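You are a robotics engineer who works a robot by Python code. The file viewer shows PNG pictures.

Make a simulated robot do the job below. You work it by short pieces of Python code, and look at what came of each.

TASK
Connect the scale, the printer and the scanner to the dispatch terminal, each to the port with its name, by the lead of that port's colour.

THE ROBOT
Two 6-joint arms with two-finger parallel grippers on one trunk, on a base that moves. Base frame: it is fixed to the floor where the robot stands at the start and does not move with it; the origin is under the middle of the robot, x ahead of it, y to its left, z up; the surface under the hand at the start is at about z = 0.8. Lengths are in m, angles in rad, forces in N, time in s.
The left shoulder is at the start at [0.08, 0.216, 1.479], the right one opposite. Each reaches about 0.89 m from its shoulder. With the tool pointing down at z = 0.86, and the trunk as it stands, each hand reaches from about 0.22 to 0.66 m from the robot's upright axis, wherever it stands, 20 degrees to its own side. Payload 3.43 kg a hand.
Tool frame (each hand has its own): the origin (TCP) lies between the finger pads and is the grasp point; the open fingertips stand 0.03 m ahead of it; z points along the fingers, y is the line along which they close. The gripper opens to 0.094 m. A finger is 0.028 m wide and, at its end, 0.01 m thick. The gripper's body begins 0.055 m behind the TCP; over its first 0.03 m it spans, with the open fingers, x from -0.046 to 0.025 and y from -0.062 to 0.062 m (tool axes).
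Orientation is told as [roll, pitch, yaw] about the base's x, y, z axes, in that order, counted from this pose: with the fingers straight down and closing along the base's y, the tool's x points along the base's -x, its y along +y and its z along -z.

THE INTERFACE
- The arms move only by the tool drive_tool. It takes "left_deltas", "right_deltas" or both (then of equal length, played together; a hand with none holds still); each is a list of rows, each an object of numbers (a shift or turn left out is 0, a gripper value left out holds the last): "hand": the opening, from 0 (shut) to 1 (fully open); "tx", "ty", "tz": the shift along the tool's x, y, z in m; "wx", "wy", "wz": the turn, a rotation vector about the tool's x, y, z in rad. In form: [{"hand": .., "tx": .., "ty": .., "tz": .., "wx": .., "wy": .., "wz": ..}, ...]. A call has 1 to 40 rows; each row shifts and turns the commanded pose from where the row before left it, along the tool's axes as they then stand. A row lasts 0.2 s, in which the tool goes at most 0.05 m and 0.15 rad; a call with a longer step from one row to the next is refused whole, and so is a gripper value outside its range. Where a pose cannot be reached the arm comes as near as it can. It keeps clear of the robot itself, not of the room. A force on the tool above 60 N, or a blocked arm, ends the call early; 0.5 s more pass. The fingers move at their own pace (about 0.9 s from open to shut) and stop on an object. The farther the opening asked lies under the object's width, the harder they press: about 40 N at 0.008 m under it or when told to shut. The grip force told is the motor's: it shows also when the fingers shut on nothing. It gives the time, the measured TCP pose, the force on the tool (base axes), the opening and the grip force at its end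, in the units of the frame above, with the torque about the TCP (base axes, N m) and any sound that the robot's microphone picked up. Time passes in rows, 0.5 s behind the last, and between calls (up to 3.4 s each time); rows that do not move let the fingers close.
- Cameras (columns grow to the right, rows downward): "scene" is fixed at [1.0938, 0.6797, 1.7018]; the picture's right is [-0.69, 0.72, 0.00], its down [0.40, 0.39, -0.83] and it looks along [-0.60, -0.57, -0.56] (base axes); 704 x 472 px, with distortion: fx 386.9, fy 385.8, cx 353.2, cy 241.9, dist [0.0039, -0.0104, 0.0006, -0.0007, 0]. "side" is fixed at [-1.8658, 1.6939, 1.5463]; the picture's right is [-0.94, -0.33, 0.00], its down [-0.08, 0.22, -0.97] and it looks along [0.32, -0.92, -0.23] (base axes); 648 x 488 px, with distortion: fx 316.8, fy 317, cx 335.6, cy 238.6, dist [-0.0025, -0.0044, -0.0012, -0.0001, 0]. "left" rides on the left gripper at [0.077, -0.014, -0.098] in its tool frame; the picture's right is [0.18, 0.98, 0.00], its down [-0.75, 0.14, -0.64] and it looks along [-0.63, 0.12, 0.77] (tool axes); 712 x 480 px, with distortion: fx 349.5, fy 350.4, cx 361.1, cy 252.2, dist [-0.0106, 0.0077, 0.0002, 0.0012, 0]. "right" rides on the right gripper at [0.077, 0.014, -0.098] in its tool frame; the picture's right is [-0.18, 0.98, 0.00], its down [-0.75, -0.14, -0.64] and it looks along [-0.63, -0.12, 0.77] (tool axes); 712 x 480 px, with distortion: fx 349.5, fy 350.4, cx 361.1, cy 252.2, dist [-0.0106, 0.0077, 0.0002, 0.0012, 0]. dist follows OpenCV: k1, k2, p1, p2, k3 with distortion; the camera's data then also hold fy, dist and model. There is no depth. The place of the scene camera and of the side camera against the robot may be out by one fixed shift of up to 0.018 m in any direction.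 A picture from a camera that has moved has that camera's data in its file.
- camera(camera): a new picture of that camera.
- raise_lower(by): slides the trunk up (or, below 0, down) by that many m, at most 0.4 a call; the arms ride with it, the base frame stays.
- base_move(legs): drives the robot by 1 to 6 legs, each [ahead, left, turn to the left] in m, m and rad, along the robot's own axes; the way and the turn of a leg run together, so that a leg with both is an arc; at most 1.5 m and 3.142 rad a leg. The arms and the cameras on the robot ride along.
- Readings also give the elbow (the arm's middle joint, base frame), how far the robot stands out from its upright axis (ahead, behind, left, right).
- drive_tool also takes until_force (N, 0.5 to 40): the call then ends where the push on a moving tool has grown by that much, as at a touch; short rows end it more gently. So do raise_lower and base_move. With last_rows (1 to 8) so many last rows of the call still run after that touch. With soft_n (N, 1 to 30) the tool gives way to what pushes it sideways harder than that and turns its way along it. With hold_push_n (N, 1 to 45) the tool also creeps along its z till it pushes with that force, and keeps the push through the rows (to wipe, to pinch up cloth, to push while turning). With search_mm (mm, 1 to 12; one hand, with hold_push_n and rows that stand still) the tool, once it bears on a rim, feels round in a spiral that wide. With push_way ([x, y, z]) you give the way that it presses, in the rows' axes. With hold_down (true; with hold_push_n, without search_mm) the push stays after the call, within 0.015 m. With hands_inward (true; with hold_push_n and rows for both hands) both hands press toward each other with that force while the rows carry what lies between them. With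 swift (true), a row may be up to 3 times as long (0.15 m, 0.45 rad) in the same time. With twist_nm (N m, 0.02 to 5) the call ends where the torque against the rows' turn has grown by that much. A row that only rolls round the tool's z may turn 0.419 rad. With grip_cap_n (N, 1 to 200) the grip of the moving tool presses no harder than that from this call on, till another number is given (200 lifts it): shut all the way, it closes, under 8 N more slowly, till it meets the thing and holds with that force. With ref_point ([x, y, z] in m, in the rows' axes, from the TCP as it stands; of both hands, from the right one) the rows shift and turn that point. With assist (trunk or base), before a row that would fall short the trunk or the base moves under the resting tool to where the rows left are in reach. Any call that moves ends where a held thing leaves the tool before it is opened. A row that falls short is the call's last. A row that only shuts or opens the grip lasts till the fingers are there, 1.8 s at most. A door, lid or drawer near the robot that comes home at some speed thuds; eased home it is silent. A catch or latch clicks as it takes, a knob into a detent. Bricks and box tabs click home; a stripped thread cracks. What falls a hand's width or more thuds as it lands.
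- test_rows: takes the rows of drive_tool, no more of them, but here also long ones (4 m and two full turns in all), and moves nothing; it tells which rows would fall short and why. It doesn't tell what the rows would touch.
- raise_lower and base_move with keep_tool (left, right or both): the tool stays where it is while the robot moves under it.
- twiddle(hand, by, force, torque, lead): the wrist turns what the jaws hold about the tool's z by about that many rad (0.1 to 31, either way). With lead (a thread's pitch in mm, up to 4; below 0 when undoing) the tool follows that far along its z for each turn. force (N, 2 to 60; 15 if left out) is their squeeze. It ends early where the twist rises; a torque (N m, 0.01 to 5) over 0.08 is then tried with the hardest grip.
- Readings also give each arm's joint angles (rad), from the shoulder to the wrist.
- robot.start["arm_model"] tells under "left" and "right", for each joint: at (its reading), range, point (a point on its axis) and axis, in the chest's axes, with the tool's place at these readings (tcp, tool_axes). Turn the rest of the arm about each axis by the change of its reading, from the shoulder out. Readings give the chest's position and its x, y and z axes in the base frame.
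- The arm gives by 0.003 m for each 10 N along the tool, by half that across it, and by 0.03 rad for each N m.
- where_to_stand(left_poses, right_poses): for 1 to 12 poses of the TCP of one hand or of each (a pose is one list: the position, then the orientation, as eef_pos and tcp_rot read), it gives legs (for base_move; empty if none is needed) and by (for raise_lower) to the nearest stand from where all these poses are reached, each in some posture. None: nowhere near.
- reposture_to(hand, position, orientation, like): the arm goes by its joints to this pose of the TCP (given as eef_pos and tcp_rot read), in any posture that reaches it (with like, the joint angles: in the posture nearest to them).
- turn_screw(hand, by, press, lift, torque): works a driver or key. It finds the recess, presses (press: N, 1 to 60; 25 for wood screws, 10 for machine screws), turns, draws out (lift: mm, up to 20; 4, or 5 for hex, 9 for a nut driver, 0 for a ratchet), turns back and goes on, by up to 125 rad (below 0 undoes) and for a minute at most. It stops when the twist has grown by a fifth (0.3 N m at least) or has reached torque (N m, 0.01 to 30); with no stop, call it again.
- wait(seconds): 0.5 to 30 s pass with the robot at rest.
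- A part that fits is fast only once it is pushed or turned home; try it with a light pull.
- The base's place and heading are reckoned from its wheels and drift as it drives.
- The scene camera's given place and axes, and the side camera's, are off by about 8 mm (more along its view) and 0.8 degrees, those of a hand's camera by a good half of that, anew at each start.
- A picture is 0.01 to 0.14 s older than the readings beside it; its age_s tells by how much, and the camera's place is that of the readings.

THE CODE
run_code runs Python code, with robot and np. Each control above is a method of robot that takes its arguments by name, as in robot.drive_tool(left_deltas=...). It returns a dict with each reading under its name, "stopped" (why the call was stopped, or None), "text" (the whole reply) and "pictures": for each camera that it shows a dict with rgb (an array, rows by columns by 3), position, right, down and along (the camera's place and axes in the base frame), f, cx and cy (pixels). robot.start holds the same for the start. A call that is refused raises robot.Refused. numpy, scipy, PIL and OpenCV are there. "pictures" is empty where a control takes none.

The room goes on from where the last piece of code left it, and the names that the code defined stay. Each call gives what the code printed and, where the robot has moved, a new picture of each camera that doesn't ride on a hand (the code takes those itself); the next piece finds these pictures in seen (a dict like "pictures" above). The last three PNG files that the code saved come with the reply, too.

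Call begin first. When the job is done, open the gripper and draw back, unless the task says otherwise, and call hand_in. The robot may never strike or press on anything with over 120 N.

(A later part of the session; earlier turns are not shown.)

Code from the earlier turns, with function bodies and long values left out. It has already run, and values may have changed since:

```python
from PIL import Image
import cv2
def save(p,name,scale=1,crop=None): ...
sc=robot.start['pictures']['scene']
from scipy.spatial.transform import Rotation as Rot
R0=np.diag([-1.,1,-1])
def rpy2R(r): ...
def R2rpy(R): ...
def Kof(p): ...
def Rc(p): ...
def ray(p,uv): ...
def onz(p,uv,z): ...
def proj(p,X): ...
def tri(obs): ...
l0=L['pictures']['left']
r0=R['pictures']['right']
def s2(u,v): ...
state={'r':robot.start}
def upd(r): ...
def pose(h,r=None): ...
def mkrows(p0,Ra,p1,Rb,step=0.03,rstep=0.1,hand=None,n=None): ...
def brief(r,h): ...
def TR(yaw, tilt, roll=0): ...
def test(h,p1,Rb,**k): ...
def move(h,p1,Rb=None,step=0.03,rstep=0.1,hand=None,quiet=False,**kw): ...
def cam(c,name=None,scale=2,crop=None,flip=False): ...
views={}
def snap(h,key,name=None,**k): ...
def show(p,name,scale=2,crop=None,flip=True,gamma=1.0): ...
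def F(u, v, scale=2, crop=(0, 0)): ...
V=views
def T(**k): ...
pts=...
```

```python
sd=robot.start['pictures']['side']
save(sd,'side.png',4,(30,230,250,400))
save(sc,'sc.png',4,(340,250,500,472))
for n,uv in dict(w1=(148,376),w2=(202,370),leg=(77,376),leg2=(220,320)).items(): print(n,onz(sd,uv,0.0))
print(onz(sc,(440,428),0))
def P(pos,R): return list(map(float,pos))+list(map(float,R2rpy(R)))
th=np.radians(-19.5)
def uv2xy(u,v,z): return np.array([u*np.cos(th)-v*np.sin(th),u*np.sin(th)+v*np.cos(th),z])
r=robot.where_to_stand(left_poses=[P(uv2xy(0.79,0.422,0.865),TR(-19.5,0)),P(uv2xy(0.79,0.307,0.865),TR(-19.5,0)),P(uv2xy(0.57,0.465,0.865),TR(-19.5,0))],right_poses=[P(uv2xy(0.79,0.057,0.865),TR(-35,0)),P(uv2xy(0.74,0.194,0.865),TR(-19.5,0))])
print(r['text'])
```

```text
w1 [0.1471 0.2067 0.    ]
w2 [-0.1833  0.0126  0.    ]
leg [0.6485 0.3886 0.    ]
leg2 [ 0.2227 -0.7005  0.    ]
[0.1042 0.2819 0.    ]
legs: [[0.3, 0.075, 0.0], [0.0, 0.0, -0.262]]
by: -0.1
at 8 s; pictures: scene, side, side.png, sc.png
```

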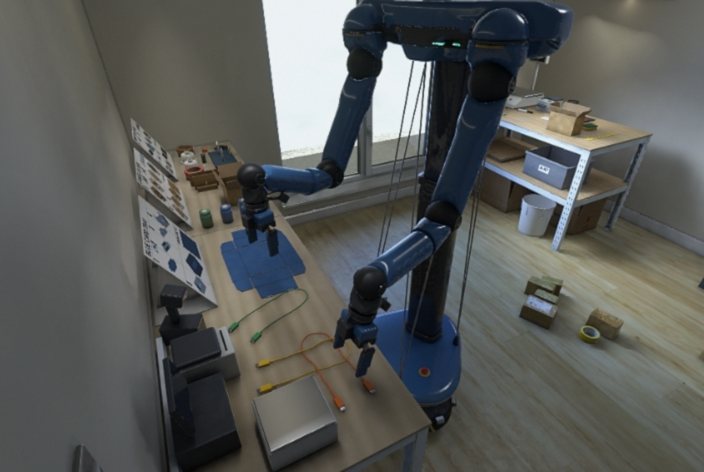

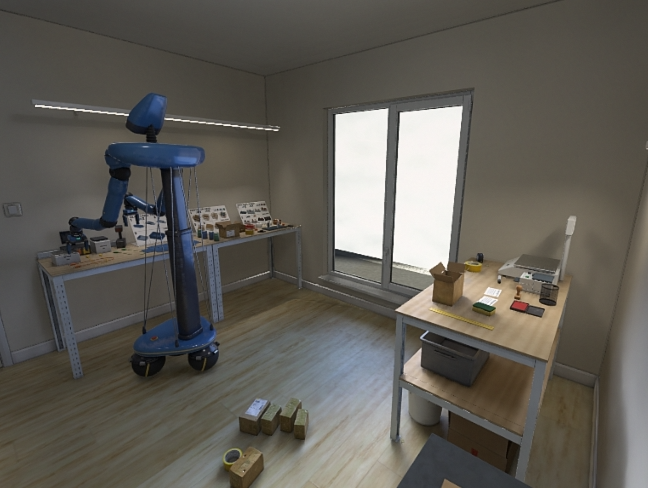

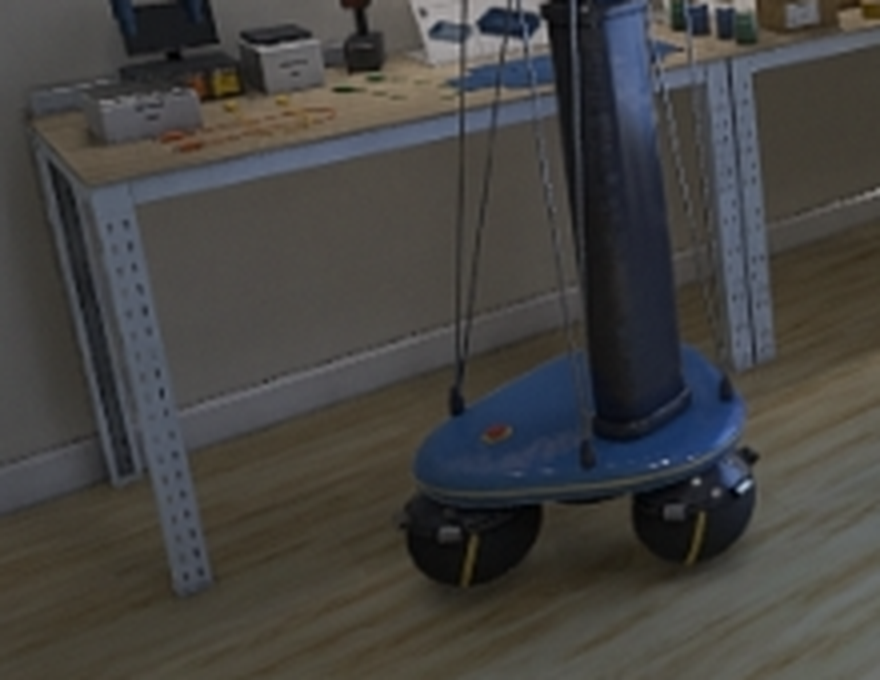

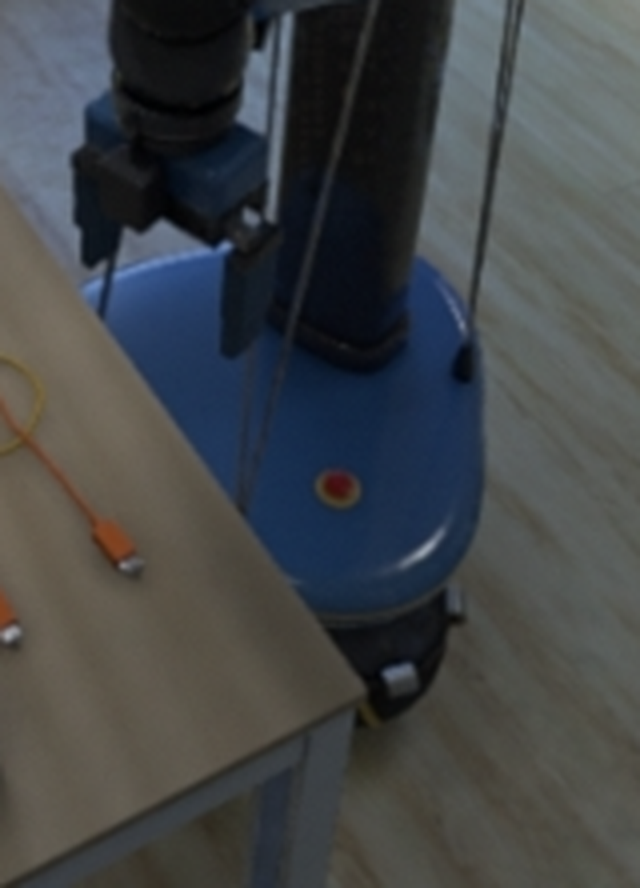

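```python
test('left',[0.48,0.22,1.04],TR(0,20)); test('right',[0.48,-0.19,1.04],TR(0,20))
r=move('left',[0.60,0.22,1.0],TR(-10,20),quiet=True)
r=move('left',[0.48,0.22,1.04],TR(0,20))
r=move('right',[0.48,-0.19,1.04],TR(0,20))
r=upd(robot.base_move(legs=[[0,0,float(th)],[0.0,0.19,0],[0.12,0,0]]))
print(r['text'])
```

```text
every row is in reach
every row is in reach
left pos [0.4797 0.2201 1.0405] rpy [ -0.5 -19.9   0.1] F [0.5, -0.3, -0.4] T [0.0, 0.01, 0.0] open 0.0941 grip 0.0 stopped None
    ["left joints allow a turn about the tool's z of: [2.967, -2.967]"]
right pos [ 0.4767 -0.1907  1.0402] rpy [  0.1 -20.    0. ] F [-0.3, -0.2, -0.6] T [-0.03, 0.02, 0.01] open 0.0939 grip 0.1 stopped None
    ["right joints allow a turn about the tool's z of: [2.793, -2.967]"]
t: 16.5
left_eef_pos: [0.7001, 0.1861, 1.0396]
left_tcp_rot: [-0.009, -0.347, -0.338]
left_force: [0.1, 0.8, 0.0]
left_wrist_torque: [0.01, 0.04, 0.01]
left_opening: 0.0941
left_finger_force: 0.0
left_joint angles: [0.017, -0.012, 0.0, 2.079, 0.014, -1.719, -0.014]
left_elbow: [0.3514, 0.305, 1.1182]
right_eef_pos: [0.5617, -0.2001, 1.0395]
right_tcp_rot: [0.001, -0.345, -0.339]
right_force: [0.6, 0.1, -0.8]
right_wrist_torque: [0.01, 0.02, 0.0]
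right_opening: 0.0939
right_finger_force: 0.0
right_joint angles: [-0.075, -0.016, 0.0, 2.08, -0.024, -1.717, 0.068]
right_elbow: [0.2056, -0.0991, 1.1159]
trunk travel left (down, up): [-0.81, 0.03]
robot x, y, heading: [0.1767, 0.1371, -0.341]
stands out: [0.504, 0.396, 0.368, 0.352]
chest position: [0.1746, 0.1374, 1.4787]
chest axes: [[0.9429, -0.3331, -0.0012], [0.3331, 0.9429, -0.0004], [0.0012, 0.0, 1.0]]
at 16 s; pictures: scene, side
```

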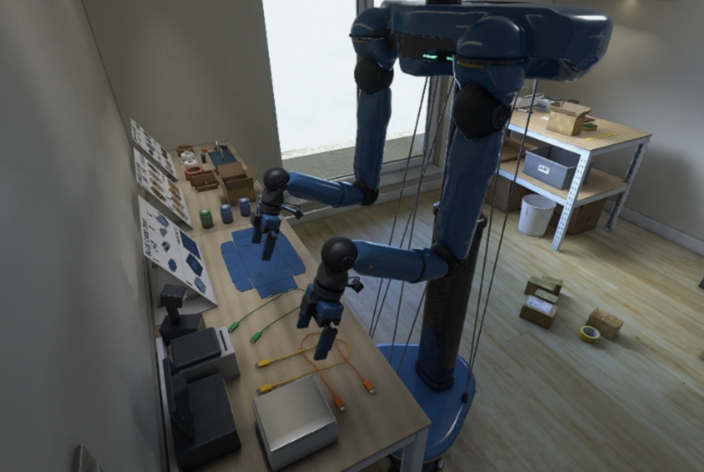

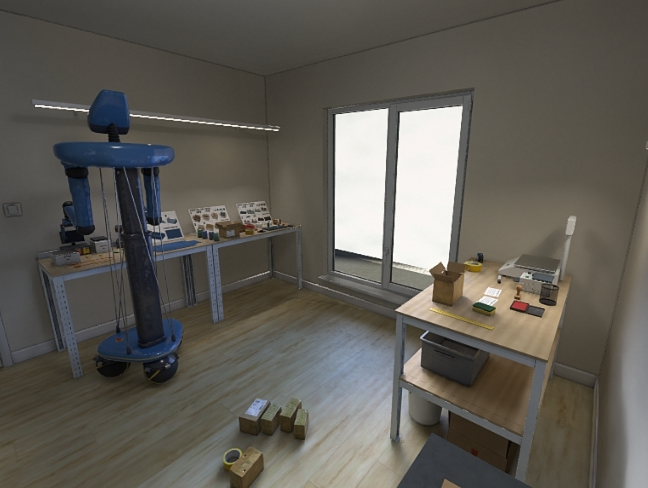

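```python
r=upd(robot.base_move(legs=[[0.06,0,0]]))
print(r['stopped'],r['robot x, y, heading'],r['stands out'])
Y0=-19.5
for h,u,v,z,yaw,t in [('left',0.79,0.422,0.865,0,0),('left',0.79,0.307,0.865,0,0),('left',0.79,0.307,0.865,0,15),('left',0.79,0.422,0.95,0,0),('left',0.57,0.465,0.865,0,15),('left',0.47,0.446,0.825,90,10),('left',0.74,0.194,0.865,0,15),('right',0.79,0.057,0.865,-20,10),('right',0.79,0.363,0.865,0,10),('left',0.79,0.057,0.865,-20,10)]:
    print(h,u,v,z,yaw,t,end=': '); test(h,uv2xy(u,v,z),TR(Y0+yaw,t),step=0.05,rstep=0.15)
```

```text
None [0.2296, 0.1192, -0.341] [0.504, 0.404, 0.368, 0.352]
left 0.79 0.422 0.865 0 0: every row is in reach
left 0.79 0.307 0.865 0 0: every row is in reach
left 0.79 0.307 0.865 0 15: every row is in reach
left 0.79 0.422 0.95 0 0: every row is in reach
left 0.57 0.465 0.865 0 15: every row is in reach
left 0.47 0.446 0.825 90 10: every row is in reach
left 0.74 0.194 0.865 0 15: every row is in reach
right 0.79 0.057 0.865 -20 10: every row is in reach
right 0.79 0.363 0.865 0 10: right hand would fall short: row 8, 9 (row 8: the arm is stretched; short by 0.03 m and 0.017 rad; the last pose is in reach with the trunk moved by -0.15 m; with assist the robot looks for a place from which the rows are in reach)
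left 0.79 0.057 0.865 -20 10: left hand would fall short: row 8, 9 (row 8: the arm is stretched; short by 0.004 m and 0.0 rad; the last pose is in reach with the trunk moved by -0.1 m; with assist the robot looks for a place from which the rows are in reach)
at 18 s; pictures: scene, side
```

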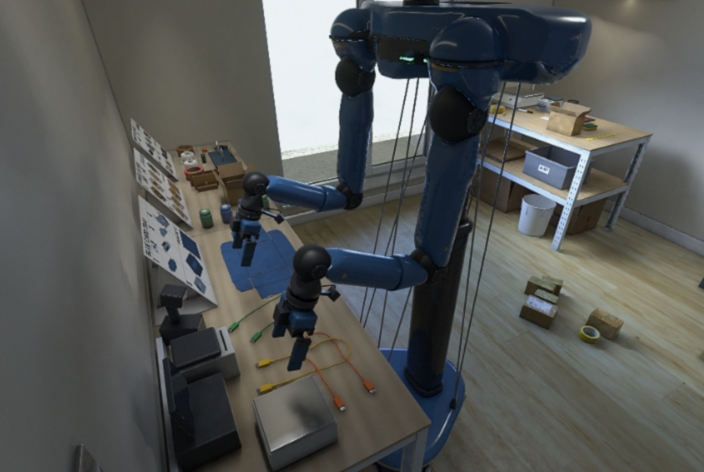

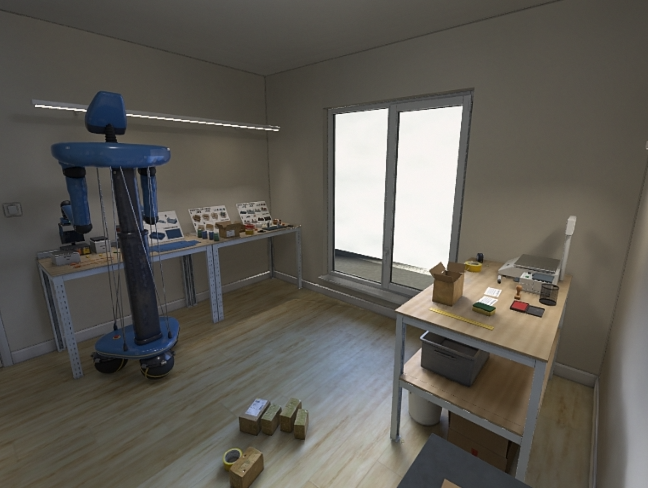

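```python
r=upd(robot.raise_lower(by=-0.1)); print(r['stopped'],r['chest position'])
Wm=Rot.from_euler('z',th).as_matrix()   # work frame -> base
def W(u,v,z): return Wm@np.array([u,v,z],float)
def toW(p): return np.asarray(p)@Wm
def WR(yaw,tilt,roll=0): return TR(Y0+yaw,tilt,roll)
def wpose(h):
    p,R=pose(h); e=Rot.from_matrix(Wm.T@R@R0.T).as_euler('ZYX',degrees=True); return toW(p),np.array([e[0],-e[1],e[2]])
def brief(r,h):
    p,e=wpose(h)
    print(h,'W',p,'yaw/tilt/roll',e.round(1),'Fw',toW(r[h+'_force']).round(1),'Tw',toW(r[h+'_wrist_torque']).round(2),'open',r[h+'_opening'],'grip',r[h+'_finger_force'],'stopped',r['stopped'])
    extra=[l for l in r['text'].split('\n') if not any(l.startswith(k) for k in ('t:','left_','right_','trunk travel','robot x','stands out','chest','left joints allow','right joints allow'))]
    if extra: print('   ',extra)
def go(h,u,v,z,yaw,tilt,roll=0,**k): return move(h,W(u,v,z),WR(yaw,tilt,roll),**k)
def snap(h,key,name=None,**k):
    r=upd(robot.wait(seconds=0.5))
    p=robot.camera(camera=h)['pictures'][h]
    p['tcp'],p['R']=pose(h,r); p['q']=r[h+'_joint angles']; p['open']=r[h+'_opening']
    p['hand']=h; views[key]=p
    if name: show(p,name,**k)
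    return p
go('right',0.58,-0.08,0.98,0,15)
plan=[(0.68,0.30,0.95,0,20),(0.70,0.27,0.94,25,20),(0.68,0.30,0.95,-30,15),(0.72,0.30,0.99,0,0),(0.62,0.25,0.96,0,35),(0.70,0.28,0.90,0,15),(0.66,0.20,0.93,20,25),(0.72,0.36,0.98,-15,10)]
for i,pl in enumerate(plan):
    go('left',*pl); p=snap('left','a%d'%i)
    print('   cam in tool',p['R'].T@(p['position']-p['tcp']),(p['R'].T@Rc(p))[:,2])
def sheet(keys,name,cols=2,gamma=0.85):
    ims=[np.asarray(views[k]['rgb'])[::-1,::-1] for k in keys]
    while len(ims)%cols: ims.append(np.zeros_like(ims[0]))
    a=np.vstack([np.hstack(ims[i:i+cols]) for i in range(0,len(ims),cols)])
    Image.fromarray((255*(a/255.)**gamma).astype(np.uint8)).save(name)
sheet(['a0','a1','a2','a3'],'s1.png');sheet(['a4','a5','a6','a7'],'s2.png')
```

```text
None [0.2284, 0.1192, 1.3798]
right W [ 0.5807 -0.0799  0.9791] yaw/tilt/roll [ 0.2 15.2  0.1] Fw [-0.1 -1.   0.3] Tw [ 0.04  0.01 -0.03] open 0.0939 grip 0.0 stopped None
left W [0.6819 0.2991 0.9496] yaw/tilt/roll [ 0.  19.9 -0.1] Fw [-0.5  0.   0.8] Tw [-0.02 -0.01  0.03] open 0.0941 grip 0.1 stopped None
   cam in tool [ 0.0783 -0.0153 -0.0984] [-0.6305  0.1195  0.7669]
left W [0.6998 0.2703 0.9406] yaw/tilt/roll [25.4 19.9 -0.1] Fw [-0.4 -0.   0.1] Tw [0.02 0.02 0.  ] open 0.0941 grip 0.0 stopped None
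   cam in tool [ 0.0781 -0.0131 -0.098 ] [-0.6326  0.1163  0.7657]
left W [0.6784 0.2993 0.9493] yaw/tilt/roll [-30.7  14.9   0.5] Fw [-0.1  0.8 -0.3] Tw [ 0.02 -0.   -0.02] open 0.0941 grip 0.2 stopped None
   cam in tool [ 0.0756 -0.0141 -0.0972] [-0.6313  0.1209  0.7661]
left W [0.7038 0.2999 0.9726] yaw/tilt/roll [-11.4   5.8  -0.9] Fw [ 0.  -0.4  0.7] Tw [-0.01 -0.    0.  ] open 0.0941 grip 0.1 stopped None
    ['left hand out of reach, approached as far as the arm can: row 4 (row 4: joint 5 at its end (1 is at the shoulder); short by 0.004 m and 0.035 rad)']
   cam in tool [ 0.0771 -0.0155 -0.096 ] [-0.6291  0.1197  0.7681]
left W [0.6202 0.2508 0.9621] yaw/tilt/roll [ 0.4 35.2 -0.2] Fw [0.2 0.9 0.5] Tw [-0.   -0.02 -0.02] open 0.0941 grip 0.1 stopped None
   cam in tool [ 0.078  -0.0149 -0.0971] [-0.6318  0.1162  0.7664]
left W [0.6988 0.2796 0.901 ] yaw/tilt/roll [-0.3 14.8 -0.1] Fw [0.2 0.4 0. ] Tw [0.   0.   0.03] open 0.0941 grip 0.0 stopped None
   cam in tool [ 0.0765 -0.0153 -0.0944] [-0.6317  0.1171  0.7663]
left W [0.6607 0.1998 0.9288] yaw/tilt/roll [20.  25.4 -0.1] Fw [1.1 0.3 0. ] Tw [ 0.01 -0.01  0.03] open 0.0941 grip 0.0 stopped None
   cam in tool [ 0.0785 -0.0152 -0.0968] [-0.6309  0.1178  0.7669]
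left W [0.7215 0.3605 0.9783] yaw/tilt/roll [-14.8   9.6  -0.1] Fw [ 0.8 -0.  -1. ] Tw [-0.01  0.01  0.  ] open 0.0941 grip 0.1 stopped None
   cam in tool [ 0.0765 -0.0157 -0.0977] [-0.6299  0.1199  0.7674]
at 37 s; pictures: scene, side, s1.png, s2.png
```

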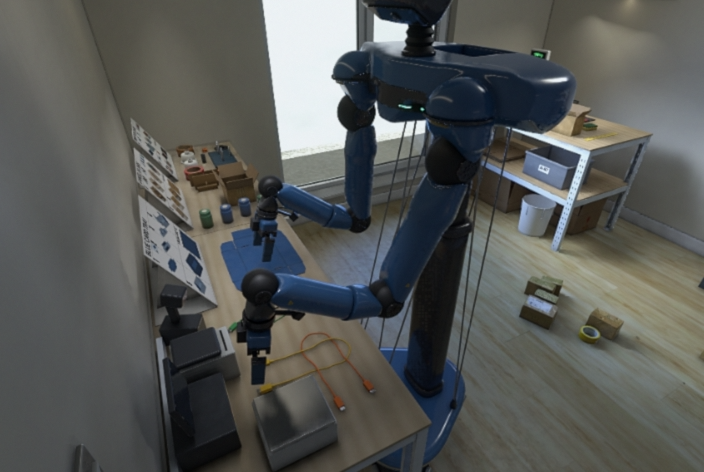

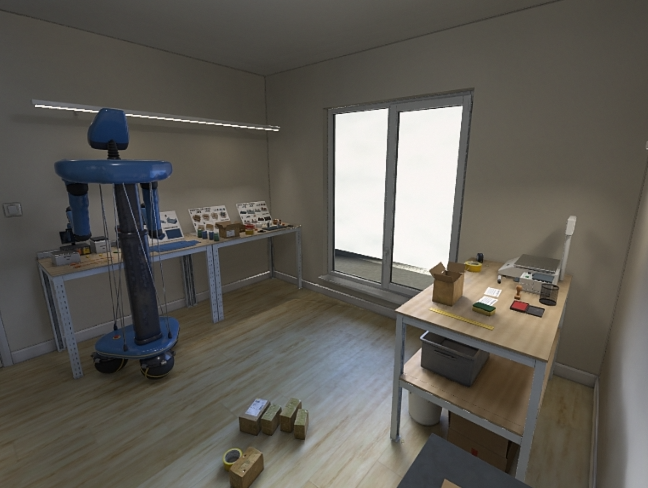

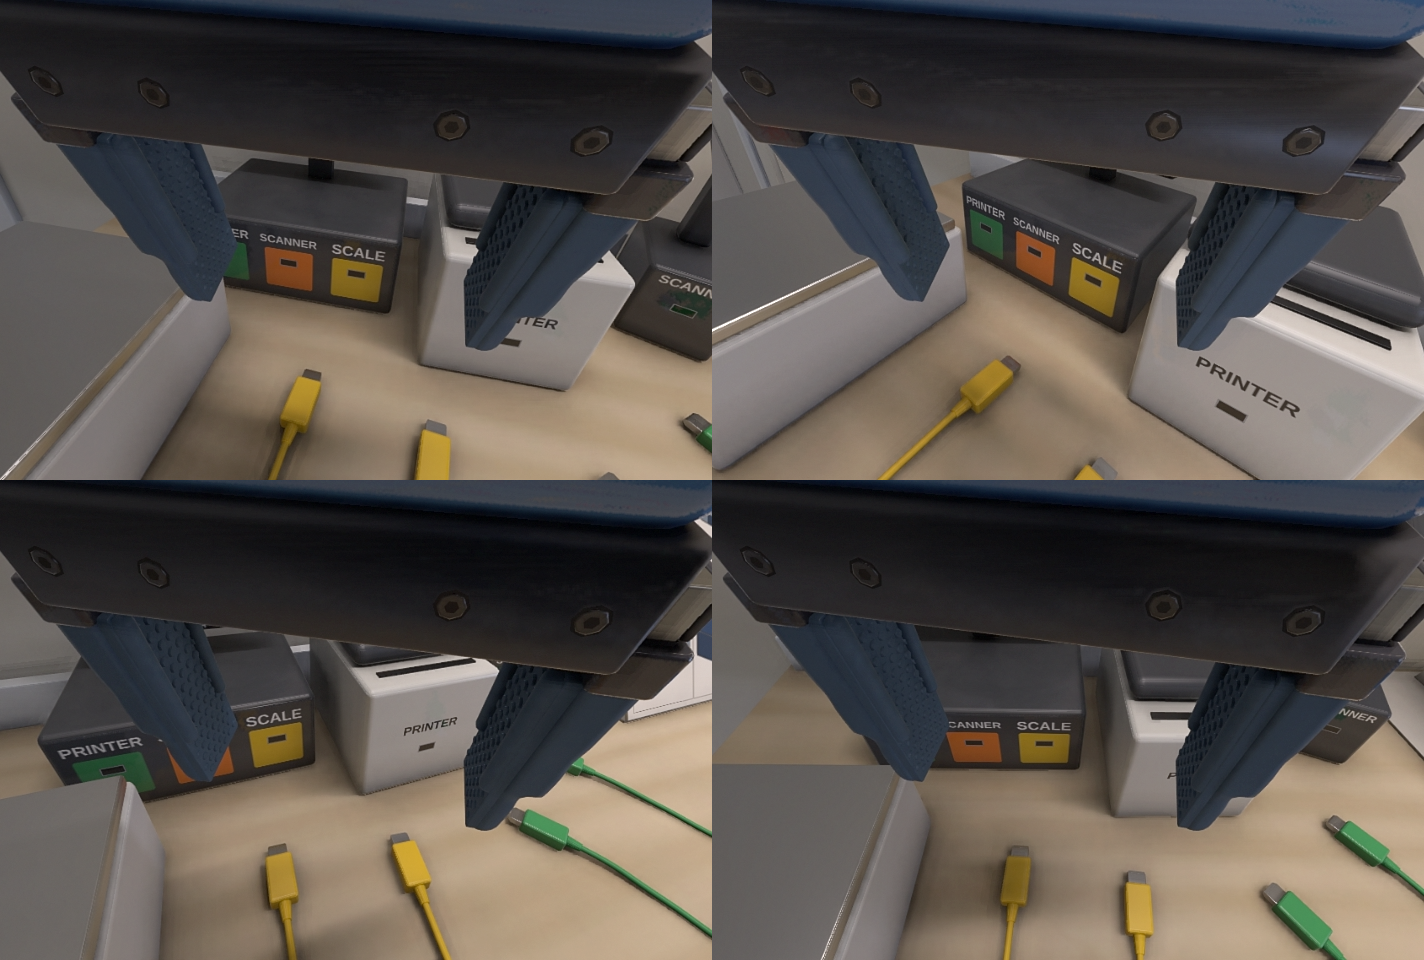

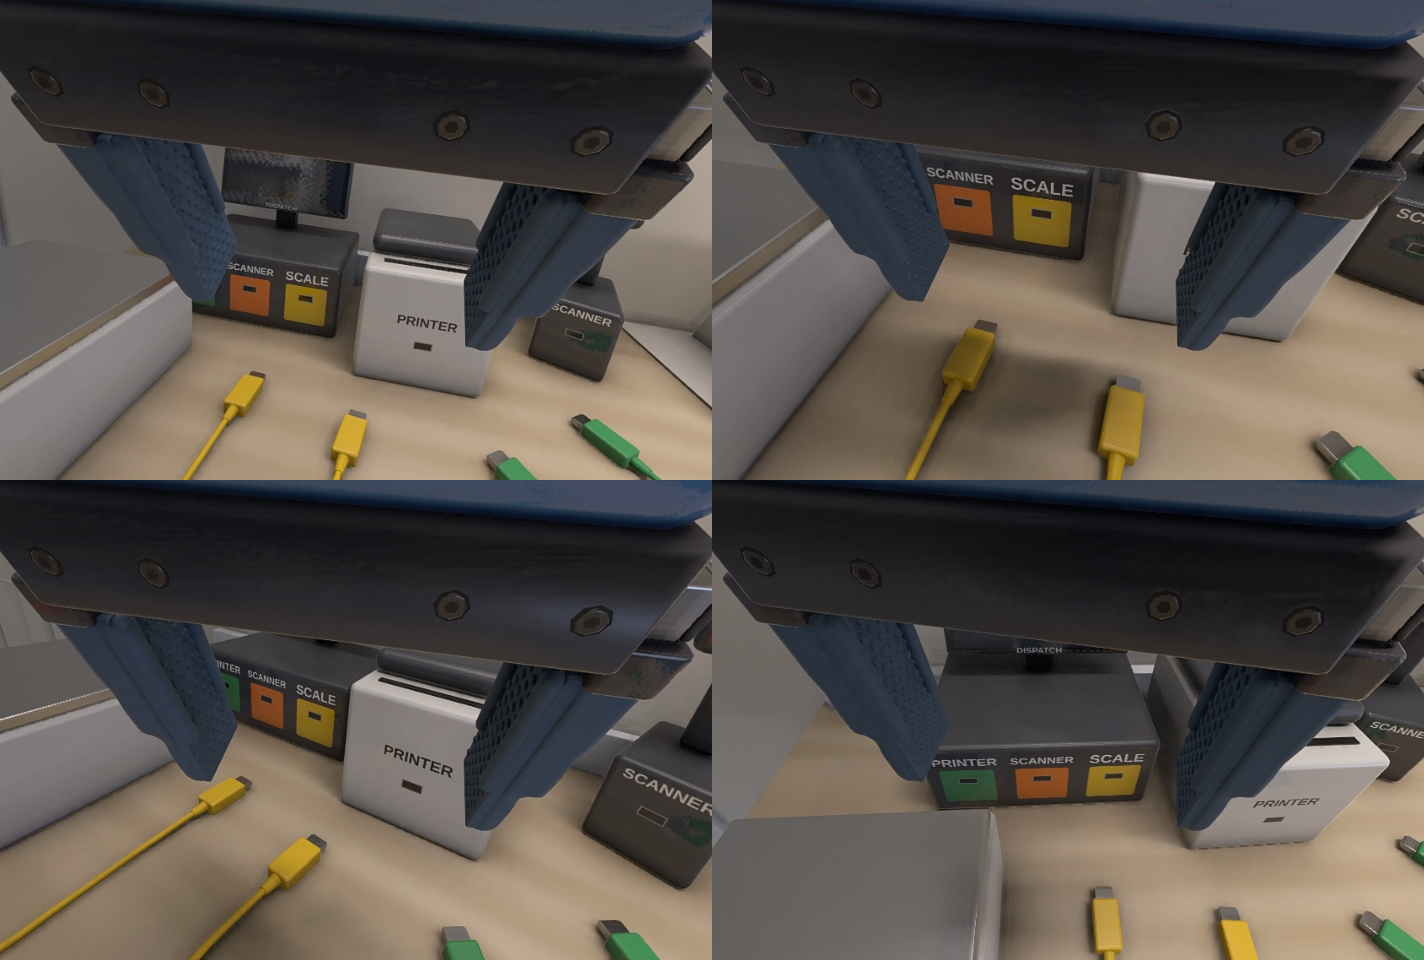

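```python
go('left',0.60,0.45,0.98,0,20)
plan=[(0.68,0.12,0.94,0,20),(0.70,0.12,0.92,30,20),(0.68,0.22,0.94,0,20),(0.70,0.14,0.92,-30,15),(0.62,0.15,0.96,10,35),(0.72,0.08,0.90,-15,15),(0.68,0.22,0.92,25,25),(0.72,0.04,0.95,0,8)]
for i,pl in enumerate(plan):
    go('right',*pl); p=snap('right','b%d'%i)
sheet(['b0','b1','b2','b3'],'s1.png');sheet(['b4','b5','b6','b7'],'s2.png')
```

```text
left W [0.599  0.4502 0.9816] yaw/tilt/roll [-0.2 20.3 -0.1] Fw [-0.2 -0.4 -0.5] Tw [-0.02  0.    0.01] open 0.0941 grip 0.1 stopped None
right W [0.6798 0.1187 0.9392] yaw/tilt/roll [-0.3 19.4  0.1] Fw [-0.  -0.2  0.2] Tw [0.   0.02 0.01] open 0.0939 grip 0.1 stopped None
right W [0.703  0.1194 0.9212] yaw/tilt/roll [30.  20.1  0.2] Fw [ 0.4  0.1 -0.6] Tw [-0.03  0.02  0.02] open 0.0939 grip 0.1 stopped None
right W [0.6804 0.2206 0.939 ] yaw/tilt/roll [ 0.1 20.1 -0.1] Fw [-0.4  0.6  0.8] Tw [-0.03 -0.   -0.02] open 0.0939 grip 0.1 stopped None
right W [0.6992 0.1378 0.9199] yaw/tilt/roll [-30.1  14.6   0.2] Fw [-0.1  0.6 -0.1] Tw [ 0.03 -0.03  0.01] open 0.0939 grip 0.1 stopped None
right W [0.6207 0.1532 0.9606] yaw/tilt/roll [ 9.6 34.8  0. ] Fw [ 0.5 -0.3  0. ] Tw [0.   0.02 0.  ] open 0.0939 grip 0.0 stopped None
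right W [0.7187 0.0801 0.8999] yaw/tilt/roll [-14.8  14.8  -0.3] Fw [-0.3 -0.3 -0.2] Tw [-0.04  0.02  0.  ] open 0.0939 grip 0.1 stopped None
right W [0.6799 0.2196 0.9218] yaw/tilt/roll [25.  25.4 -0.3] Fw [ 0.6 -0.1 -0.3] Tw [0.02 0.02 0.  ] open 0.0939 grip 0.1 stopped None
right W [0.7198 0.0404 0.9474] yaw/tilt/roll [0.5 7.7 0.3] Fw [ 0.5 -0.  -0.1] Tw [-0.03 -0.01 -0.01] open 0.0939 grip 0.1 stopped None
at 58 s; pictures: scene, side, s1.png, s2.png
```

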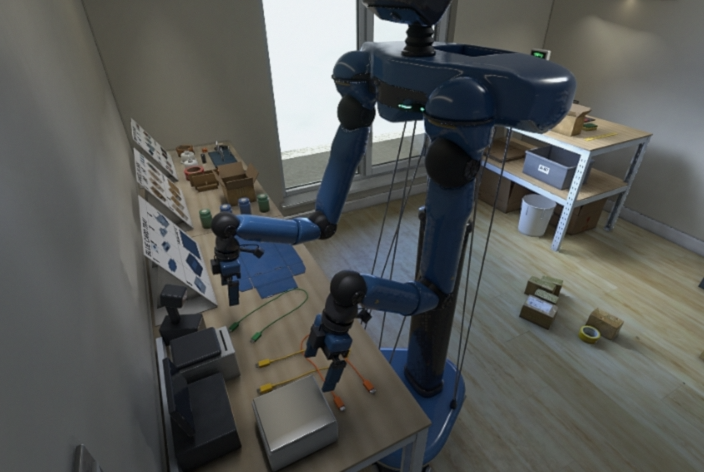

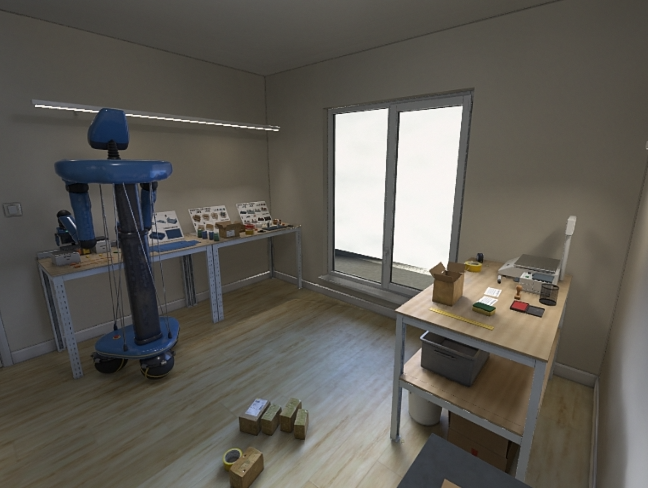

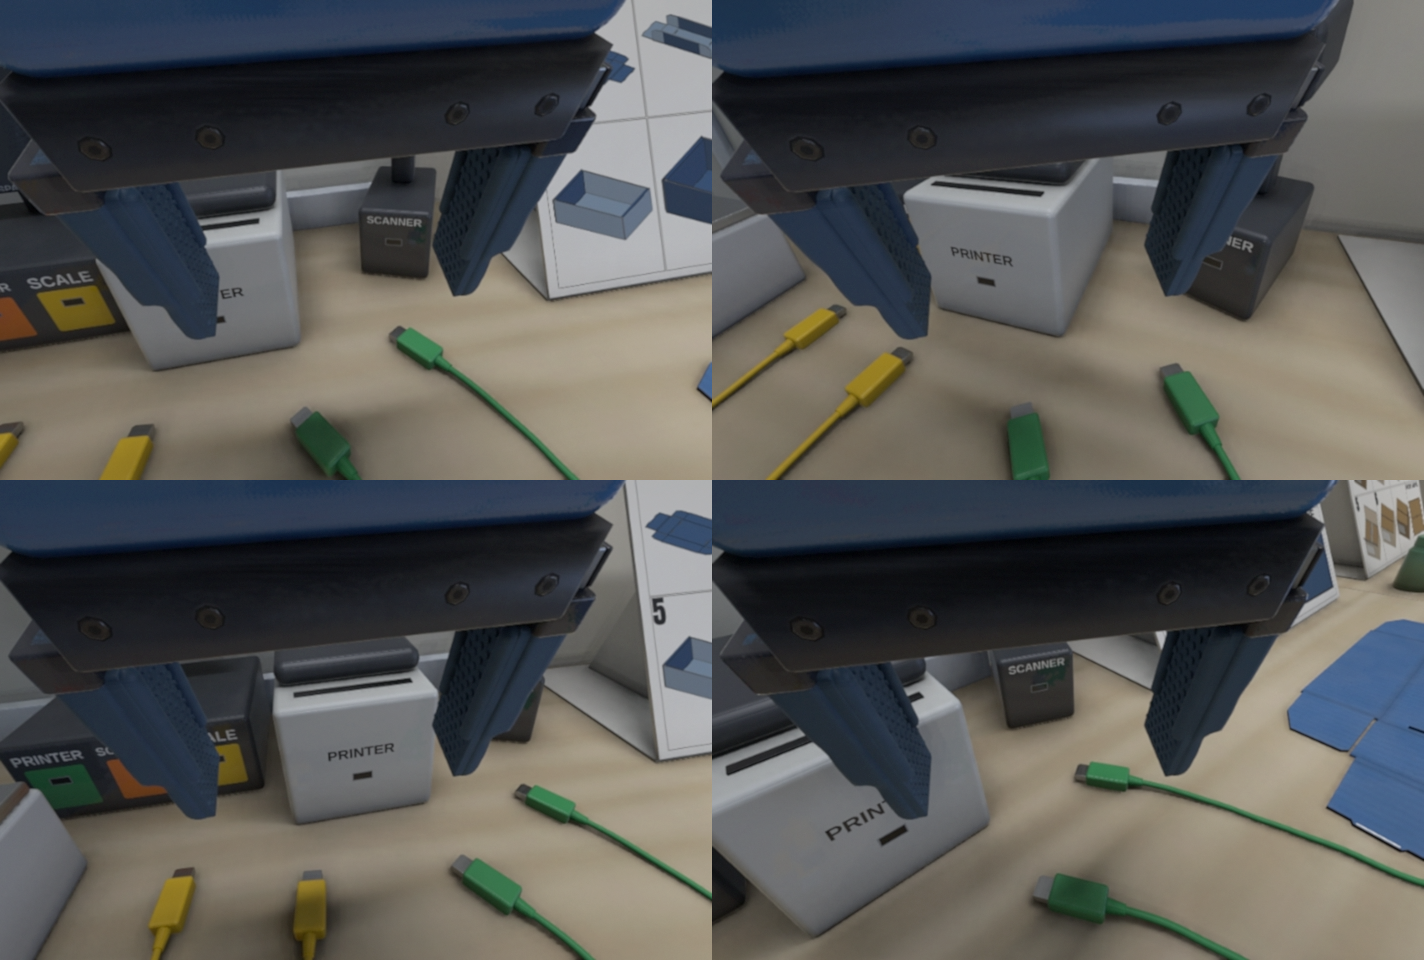

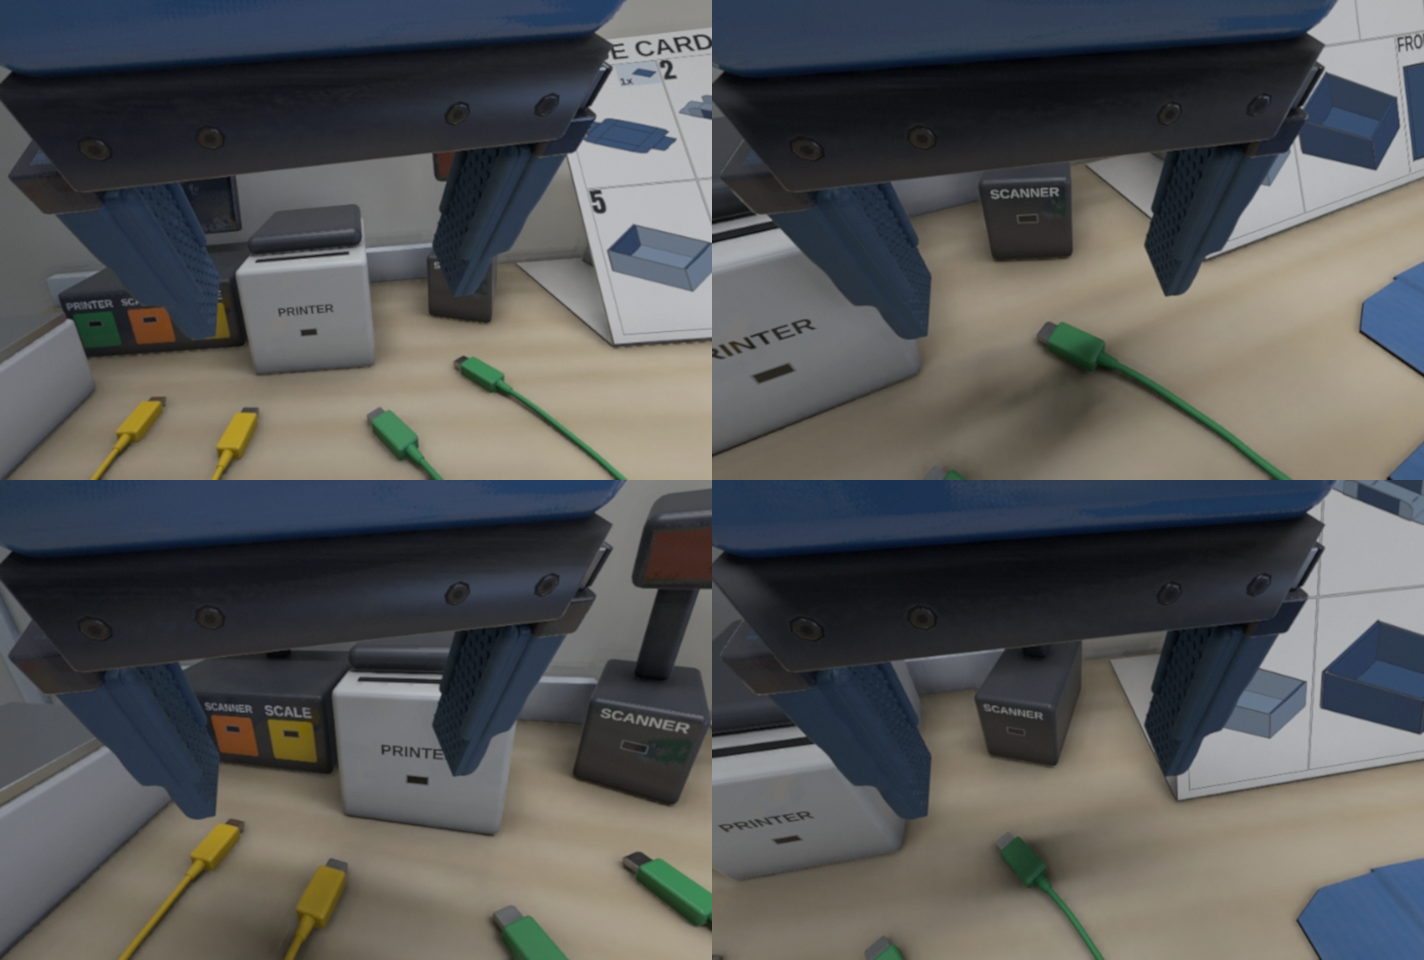

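```python
from scipy import ndimage as ndi
from scipy.optimize import least_squares
obs0=dict(
a0=dict(O=(288,263),Y=(356,274),scn=(684,311)),
a1=dict(G=(274,229),O=(322,251),Y=(381,280),pr=(519,411)),
a2=dict(G=(112,290),Y=(276,260),pr=(427,266)),
a3=dict(O=(262,263),Y=(332,263),scn=(619,249)),
a4=dict(O=(250,289),Y=(305,298),pr=(422,346),scn=(574,335)),
a5=dict(O=(250,202),Y=(329,213)),
a6=dict(O=(266,217),Y=(314,236),pr=(412,306),scn=(652,336)),
a7=dict(G=(255,300),O=(330,298),Y=(402,296),pr=(561,339),scn=(676,267)),
b0=dict(Y=(73,301),scn=(393,241)),
b1=dict(pr=(274,282),scn=(501,263)),
b2=dict(G=(61,300),pr=(362,295)),
b3=dict(pr=(181,355),scn=(327,207)),
b4=dict(G=(95,324),O=(149,320),pr=(308,332)),
b5=dict(pr=(61,373),scn=(315,218)),
b6=dict(O=(232,247),Y=(290,253),pr=(417,299),scn=(634,266)),
b7=dict(pr=(75,359),scn=(304,251)))
def flipped(p): return np.asarray(p['rgb'])[::-1,::-1]
tiles=[]
def refine(p,uv,kind,rad=(22,13)):
    im=flipped(p).astype(np.float32); S=4
    x0=max(0,int(uv[0])-rad[0]);y0=int(uv[1])-rad[1]
    pa=im[y0:y0+2*rad[1]+1,x0:x0+2*rad[0]+1]
    big=cv2.resize(pa,None,fx=S,fy=S,interpolation=cv2.INTER_CUBIC)
    cx,cy=int((uv[0]-x0+0.5)*S),int((uv[1]-y0+0.5)*S)
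    if kind=='scn':
        g=big[...,0]; c=g[cy-3:cy+4,cx-3:cx+4].mean(); ring=np.percentile(g[cy-7*S:cy+7*S,cx-4*S:cx+4*S],92); m=g<(c+ring)/2
    else:
        ch={'G':1,'O':0,'Y':0,'pr':1,'scl':1}[kind]; g=big[...,ch]
        c=g[cy-2:cy+3,cx-2:cx+3].mean(); bg=np.median(g[cy+7*S:cy+10*S,cx-3*S:cx+3*S]); m=g<(c+bg)/2
    lab,n=ndi.label(m); k=lab[cy,cx]; mm=ndi.binary_fill_holes(lab==k)
    yy,xx=ndi.center_of_mass(mm)
    t=np.clip(big,0,255).astype(np.uint8).copy(); cs,_=cv2.findContours(mm.astype(np.uint8),cv2.RETR_EXTERNAL,cv2.CHAIN_APPROX_NONE); cv2.drawContours(t,cs,-1,(255,0,255),1)
    tiles.append(cv2.resize(t,(180,108)))
    return (x0+(xx+0.5)/S-0.5,y0+(yy+0.5)/S-0.5)
obs=[]
for k,d in obs0.items():
    for n,uv in d.items():
        q=refine(views[k],uv,n); dd=np.hypot(q[0]-uv[0],q[1]-uv[1])
        if dd>1.5: print(k,n,uv,q); q=(uv[0],uv[1])
        obs.append((k,n,(711-q[0],479-q[1])))
while len(tiles)%8: tiles.append(tiles[0]*0)
Image.fromarray(np.vstack([np.hstack(tiles[i:i+8]) for i in range(0,len(tiles),8)])).save('t.png')
def corr(p,c):
    q=dict(p); Rm=Rc(p); q['position']=np.array(p['position'])+Rm@c[:3]; Rn=Rm@Rot.from_rotvec(c[3:6]).as_matrix()
    q['right'],q['down'],q['along']=Rn.T; return q
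def BA(obs,sig=0.4,pn=None):
    names=sorted(set(n for _,n,_ in obs)); keys=sorted(set(k for k,_,_ in obs))
    X0=np.array([tri([(views[k],uv) for k,n,uv in obs if n==nm])[0] for nm in names])
    def res(x,raw=False):
        c=dict(left=x[:6],right=x[6:12]); X=x[12:12+3*len(names)].reshape(-1,3); out=[]
        E=x[12+3*len(names):].reshape(-1,6)
        cv={k:corr(views[k],c[views[k]['hand']]+(E[i] if pn else 0)) for i,k in enumerate(keys)}
        for k,n,uv in obs: out.append((proj(cv[k],X[names.index(n)])-uv)/sig)
        if raw: return np.array(out)*sig
        pri=x[:12]/np.array([.004]*3+[.008]*3+[.004]*3+[.008]*3)
        o=np.concatenate([np.concatenate(out),pri])
        if pn: o=np.concatenate([o,(E/np.array([pn[0]]*3+[pn[1]]*3)).ravel()])
        return o
    x0=np.concatenate([np.zeros(12),X0.ravel(),np.zeros(6*len(keys) if pn else 0)])
    print('rms before',np.sqrt((res(x0,True)**2).mean()))
    s=least_squares(res,x0,x_scale=0.001,loss='soft_l1',f_scale=2)
    cov=np.linalg.inv(s.jac.T@s.jac); sdv=np.sqrt(np.diag(cov))
    print('rms after',np.sqrt((res(s.x,True)**2).mean()))
    print('left',s.x[:6],sdv[:6]);print('right',s.x[6:12],sdv[6:12])
    X=s.x[12:12+3*len(names)].reshape(-1,3)
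    for i,n in enumerate(names): print(n,toW(X[i]),sdv[12+3*i:15+3*i])
    return s.x,dict(zip(names,X)),res(s.x,True)
x,PX,rr=BA(obs)
print([(o[0],o[1],r.round(1).tolist()) for o,r in zip(obs,rr) if np.abs(r).max()>0.7])
```

```text
a1 G (274, 229) (np.float64(273.4627192982456), np.float64(227.55921052631578))
a2 Y (276, 260) (np.float64(276.4271148036254), np.float64(258.3660876132931))
a6 O (266, 217) (np.float64(265.9134204909285), np.float64(218.82457310565636))
b1 scn (501, 263) (np.float64(499.46638042773816), np.float64(261.48128645495785))
b6 O (232, 247) (np.float64(232.49122222222223), np.float64(248.62722222222223))
rms before 3.6833120142494273
rms after 0.7850999946280814
left [-0.0038  0.0048  0.01    0.0051 -0.0062  0.0043] [0.0007 0.0008 0.0006 0.0026 0.0019 0.0013]
right [-0.0068  0.0024  0.0004 -0.0056 -0.0016 -0.0031] [0.0005 0.0007 0.0005 0.0022 0.0015 0.0011]
G [0.8075 0.4155 0.8413] [0.0006 0.0004 0.001 ]
O [0.8057 0.3589 0.8417] [0.0005 0.0004 0.0009]
Y [0.806  0.3033 0.8404] [0.0004 0.0004 0.0009]
pr [0.7621 0.1955 0.8398] [0.0003 0.0003 0.0008]
scn [0.8245 0.052  0.8391] [0.0005 0.0005 0.0009]
[('a1', 'G', [-0.1, 0.9]), ('a1', 'O', [-0.6, -0.8]), ('a1', 'Y', [-0.8, -1.3]), ('a1', 'pr', [-1.2, -0.5]), ('a2', 'Y', [-0.7, -0.4]), ('a2', 'pr', [0.4, -1.7]), ('a3', 'O', [1.3, 1.2]), ('a3', 'Y', [1.3, 1.0]), ('a3', 'scn', [1.2, 0.8]), ('a4', 'O', [-1.1, 0.5]), ('a5', 'O', [1.1, 1.7]), ('a5', 'Y', [0.9, 1.0]), ('a6', 'Y', [-0.1, 0.7]), ('a6', 'pr', [0.5, 1.8]), ('a6', 'scn', [-0.2, 0.8]), ('a7', 'O', [-0.2, -0.8]), ('a7', 'Y', [0.3, -0.8]), ('a7', 'pr', [1.3, -0.2]), ('a7', 'scn', [-0.2, -0.8]), ('b0', 'scn', [-0.5, 1.1]), ('b1', 'pr', [0.4, -0.8]), ('b1', 'scn', [2.2, 0.6]), ('b3', 'pr', [-0.4, 1.7]), ('b5', 'pr', [0.7, -0.8]), ('b5', 'scn', [0.1, -1.3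]), ('b6', 'O', [0.1, -1.7]), ('b7', 'pr', [-1.3, 0.3]), ('b7', 'scn', [-1.1, -0.4])]
at 58 s; pictures: t.png
```

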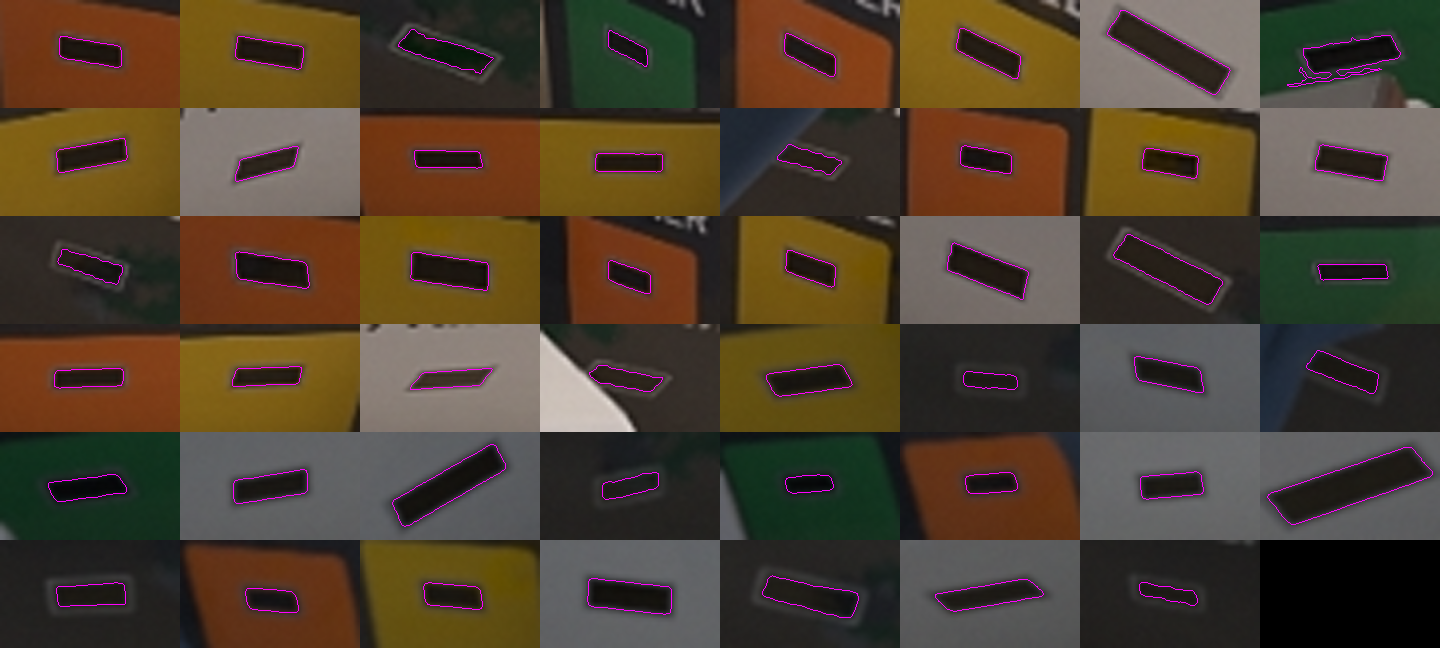

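```python
AM=robot.start['arm_model']
def fk(h,q):
    m=AM[h]; p=np.array(m['tcp']); R=np.array(m['tool_axes']).T
    for j in range(6,-1,-1):
        a=np.array(m['axis'][j])
        if np.linalg.norm(a)<0.5: continue
        Rj=Rot.from_rotvec(a/np.linalg.norm(a)*(q[j]-m['at'][j])).as_matrix(); c=np.array(m['point'][j])
        p=c+Rj@(p-c); R=Rj@R
    return p,R
r=state['r']; cp=np.array(r['chest position']); cA=np.array(r['chest axes']).T; print(cp,cA)
CT={}
for h,s in (('left',1),('right',-1)):
    ks=[k for k in views if k[0]==('a' if h=='left' else 'b')]
    CT[h]=(np.array([0.077,-0.014*s,-0.098]),Rot.from_matrix([views[k]['R'].T@Rc(views[k]) for k in ks]).mean().as_matrix())
    print(h,np.mean([views[k]['R'].T@(views[k]['position']-views[k]['tcp']) for k in ks],0))
    for k in ks:
        p=views[k]; pf,Rf=fk(h,p['q']); pf=cp+cA@pf; Rf=cA@Rf
        Rt=Rc(p)@CT[h][1].T; pt=p['position']-Rt@CT[h][0]
        print(k,'tcp-fk',(1000*toW(p['tcp']-pf)).round(1),'cam-fk',(1000*toW(pt-pf)).round(1),'rot',(1000*Rot.from_matrix(p['R']@Rf.T).as_rotvec()).round(1),(1000*Rot.from_matrix(Rt@Rf.T).as_rotvec()).round(1))
for i in range(3):
    r=robot.wait(seconds=0.5); print(r['right_eef_pos'],r['right_tcp_rot'],r['chest position'],r['right_joint angles'],robot.camera(camera='right')['pictures']['right']['position'])
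```

```text
[0.2288 0.1187 1.3789] [[ 0.9427  0.3336  0.0002]
 [-0.3336  0.9427 -0.0001]
 [-0.0002  0.0001  1.    ]]
left [ 0.0773 -0.0149 -0.097 ]
a0 tcp-fk [ 0.7  0.5 -0.6] cam-fk [-0.7 -0.7 -0.7] rot [ 1.   0.2 -2.3] [ 1.4  0.5 -1.2]
a1 tcp-fk [ 1.5  0.4 -0.3] cam-fk [ 0.4  0.6 -0.6] rot [-1.3  0.7  2.6] [-0.1 -0.8 -0.5]
a2 tcp-fk [-0.7  0.1 -0.9] cam-fk [ 0.8 -0.4 -1.3] rot [-0.2  2.9 -0.3] [0.3 1.3 1.7]
a3 tcp-fk [-0.7  0.2 -1.3] cam-fk [-1.  -1.1 -3.5] rot [-1.3  0.5 -0.2] [-0.3  2.5  1.7]
a4 tcp-fk [-0.3  1.  -0.6] cam-fk [-0.6 -0.1 -1.8] rot [1.9 0.8 2.6] [1.3 0.1 0.4]
a5 tcp-fk [-0.7  0.8  0.1] cam-fk [ 0.8 -0.7 -3.1] rot [1.8 2.1 1.1] [0.4 1.6 0.2]
a6 tcp-fk [-0.2  0.2  0.4] cam-fk [-0.5 -1.3 -1.4] rot [0.1 0.5 0.3] [-0.3  0.6 -0.2]
a7 tcp-fk [ 0.5  0.9 -0.6] cam-fk [ 0.5 -0.7 -0.9] rot [-1.5 -0.7 -0. ] [-0.2 -0.1  1.3]
right [ 0.0774  0.0141 -0.0981]
b0 tcp-fk [-1.4  0.9 -0.5] cam-fk [-1.1  1.2 -1.7] rot [-1.   0.5  0.4] [-0.6  0.6 -0.6]
b1 tcp-fk [ 1.  -0.3  1.2] cam-fk [-0.2  0.3  1.1] rot [ 0.1 -0.8  0. ] [-0.2 -0.9 -0.2]
b2 tcp-fk [0.3 1.9 0.5] cam-fk [ 0.2  1.8 -0.5] rot [-1.   0.1  0.9] [1.  0.6 2.4]
b3 tcp-fk [-0.9  0.8  0. ] cam-fk [-0.7  1.5 -0.7] rot [1.4 0.2 1.9] [ 0.8 -0.2  0.3]
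b4 tcp-fk [-0.6  0.1 -0.7] cam-fk [-1.   0.4 -0.3] rot [-0.3  0.7  2.5] [-1.2 -0.1  0.7]
b5 tcp-fk [ 1.6  0.7 -1.1] cam-fk [ 0.1 -0.1 -0.1] rot [ 0.9 -0.8 -0.1] [-1.1 -0.4  0.2]
b6 tcp-fk [-0.5  0.9 -0.7] cam-fk [-0.6  1.1 -0.2] rot [-1.4 -0.1  1.7] [-0.9  1.2  1.3]
b7 tcp-fk [ 0.6  1.4 -1.3] cam-fk [-0.1  1.1 -0.2] rot [-1.5 -0.3  0.5] [-0.2 -1.   3.4]
[0.6923, -0.202, 0.9471] [0.001, -0.134, -0.342] [0.2288, 0.1187, 1.3789] [-0.15, 0.295, 0.0, 1.738, -0.019, -1.901, 0.145] [ 0.6118 -0.1593  1.0351]
[0.6923, -0.202, 0.9471] [0.001, -0.134, -0.342] [0.2288, 0.1188, 1.3789] [-0.15, 0.295, 0.0, 1.738, -0.019, -1.901, 0.145] [ 0.6118 -0.1593  1.0351]
[0.6923, -0.202, 0.9471] [0.001, -0.134, -0.342] [0.2288, 0.1188, 1.3789] [-0.15, 0.295, 0.0, 1.738, -0.019, -1.901, 0.145] [ 0.6118 -0.1593  1.0351]
at 60 s; pictures: scene, side
```

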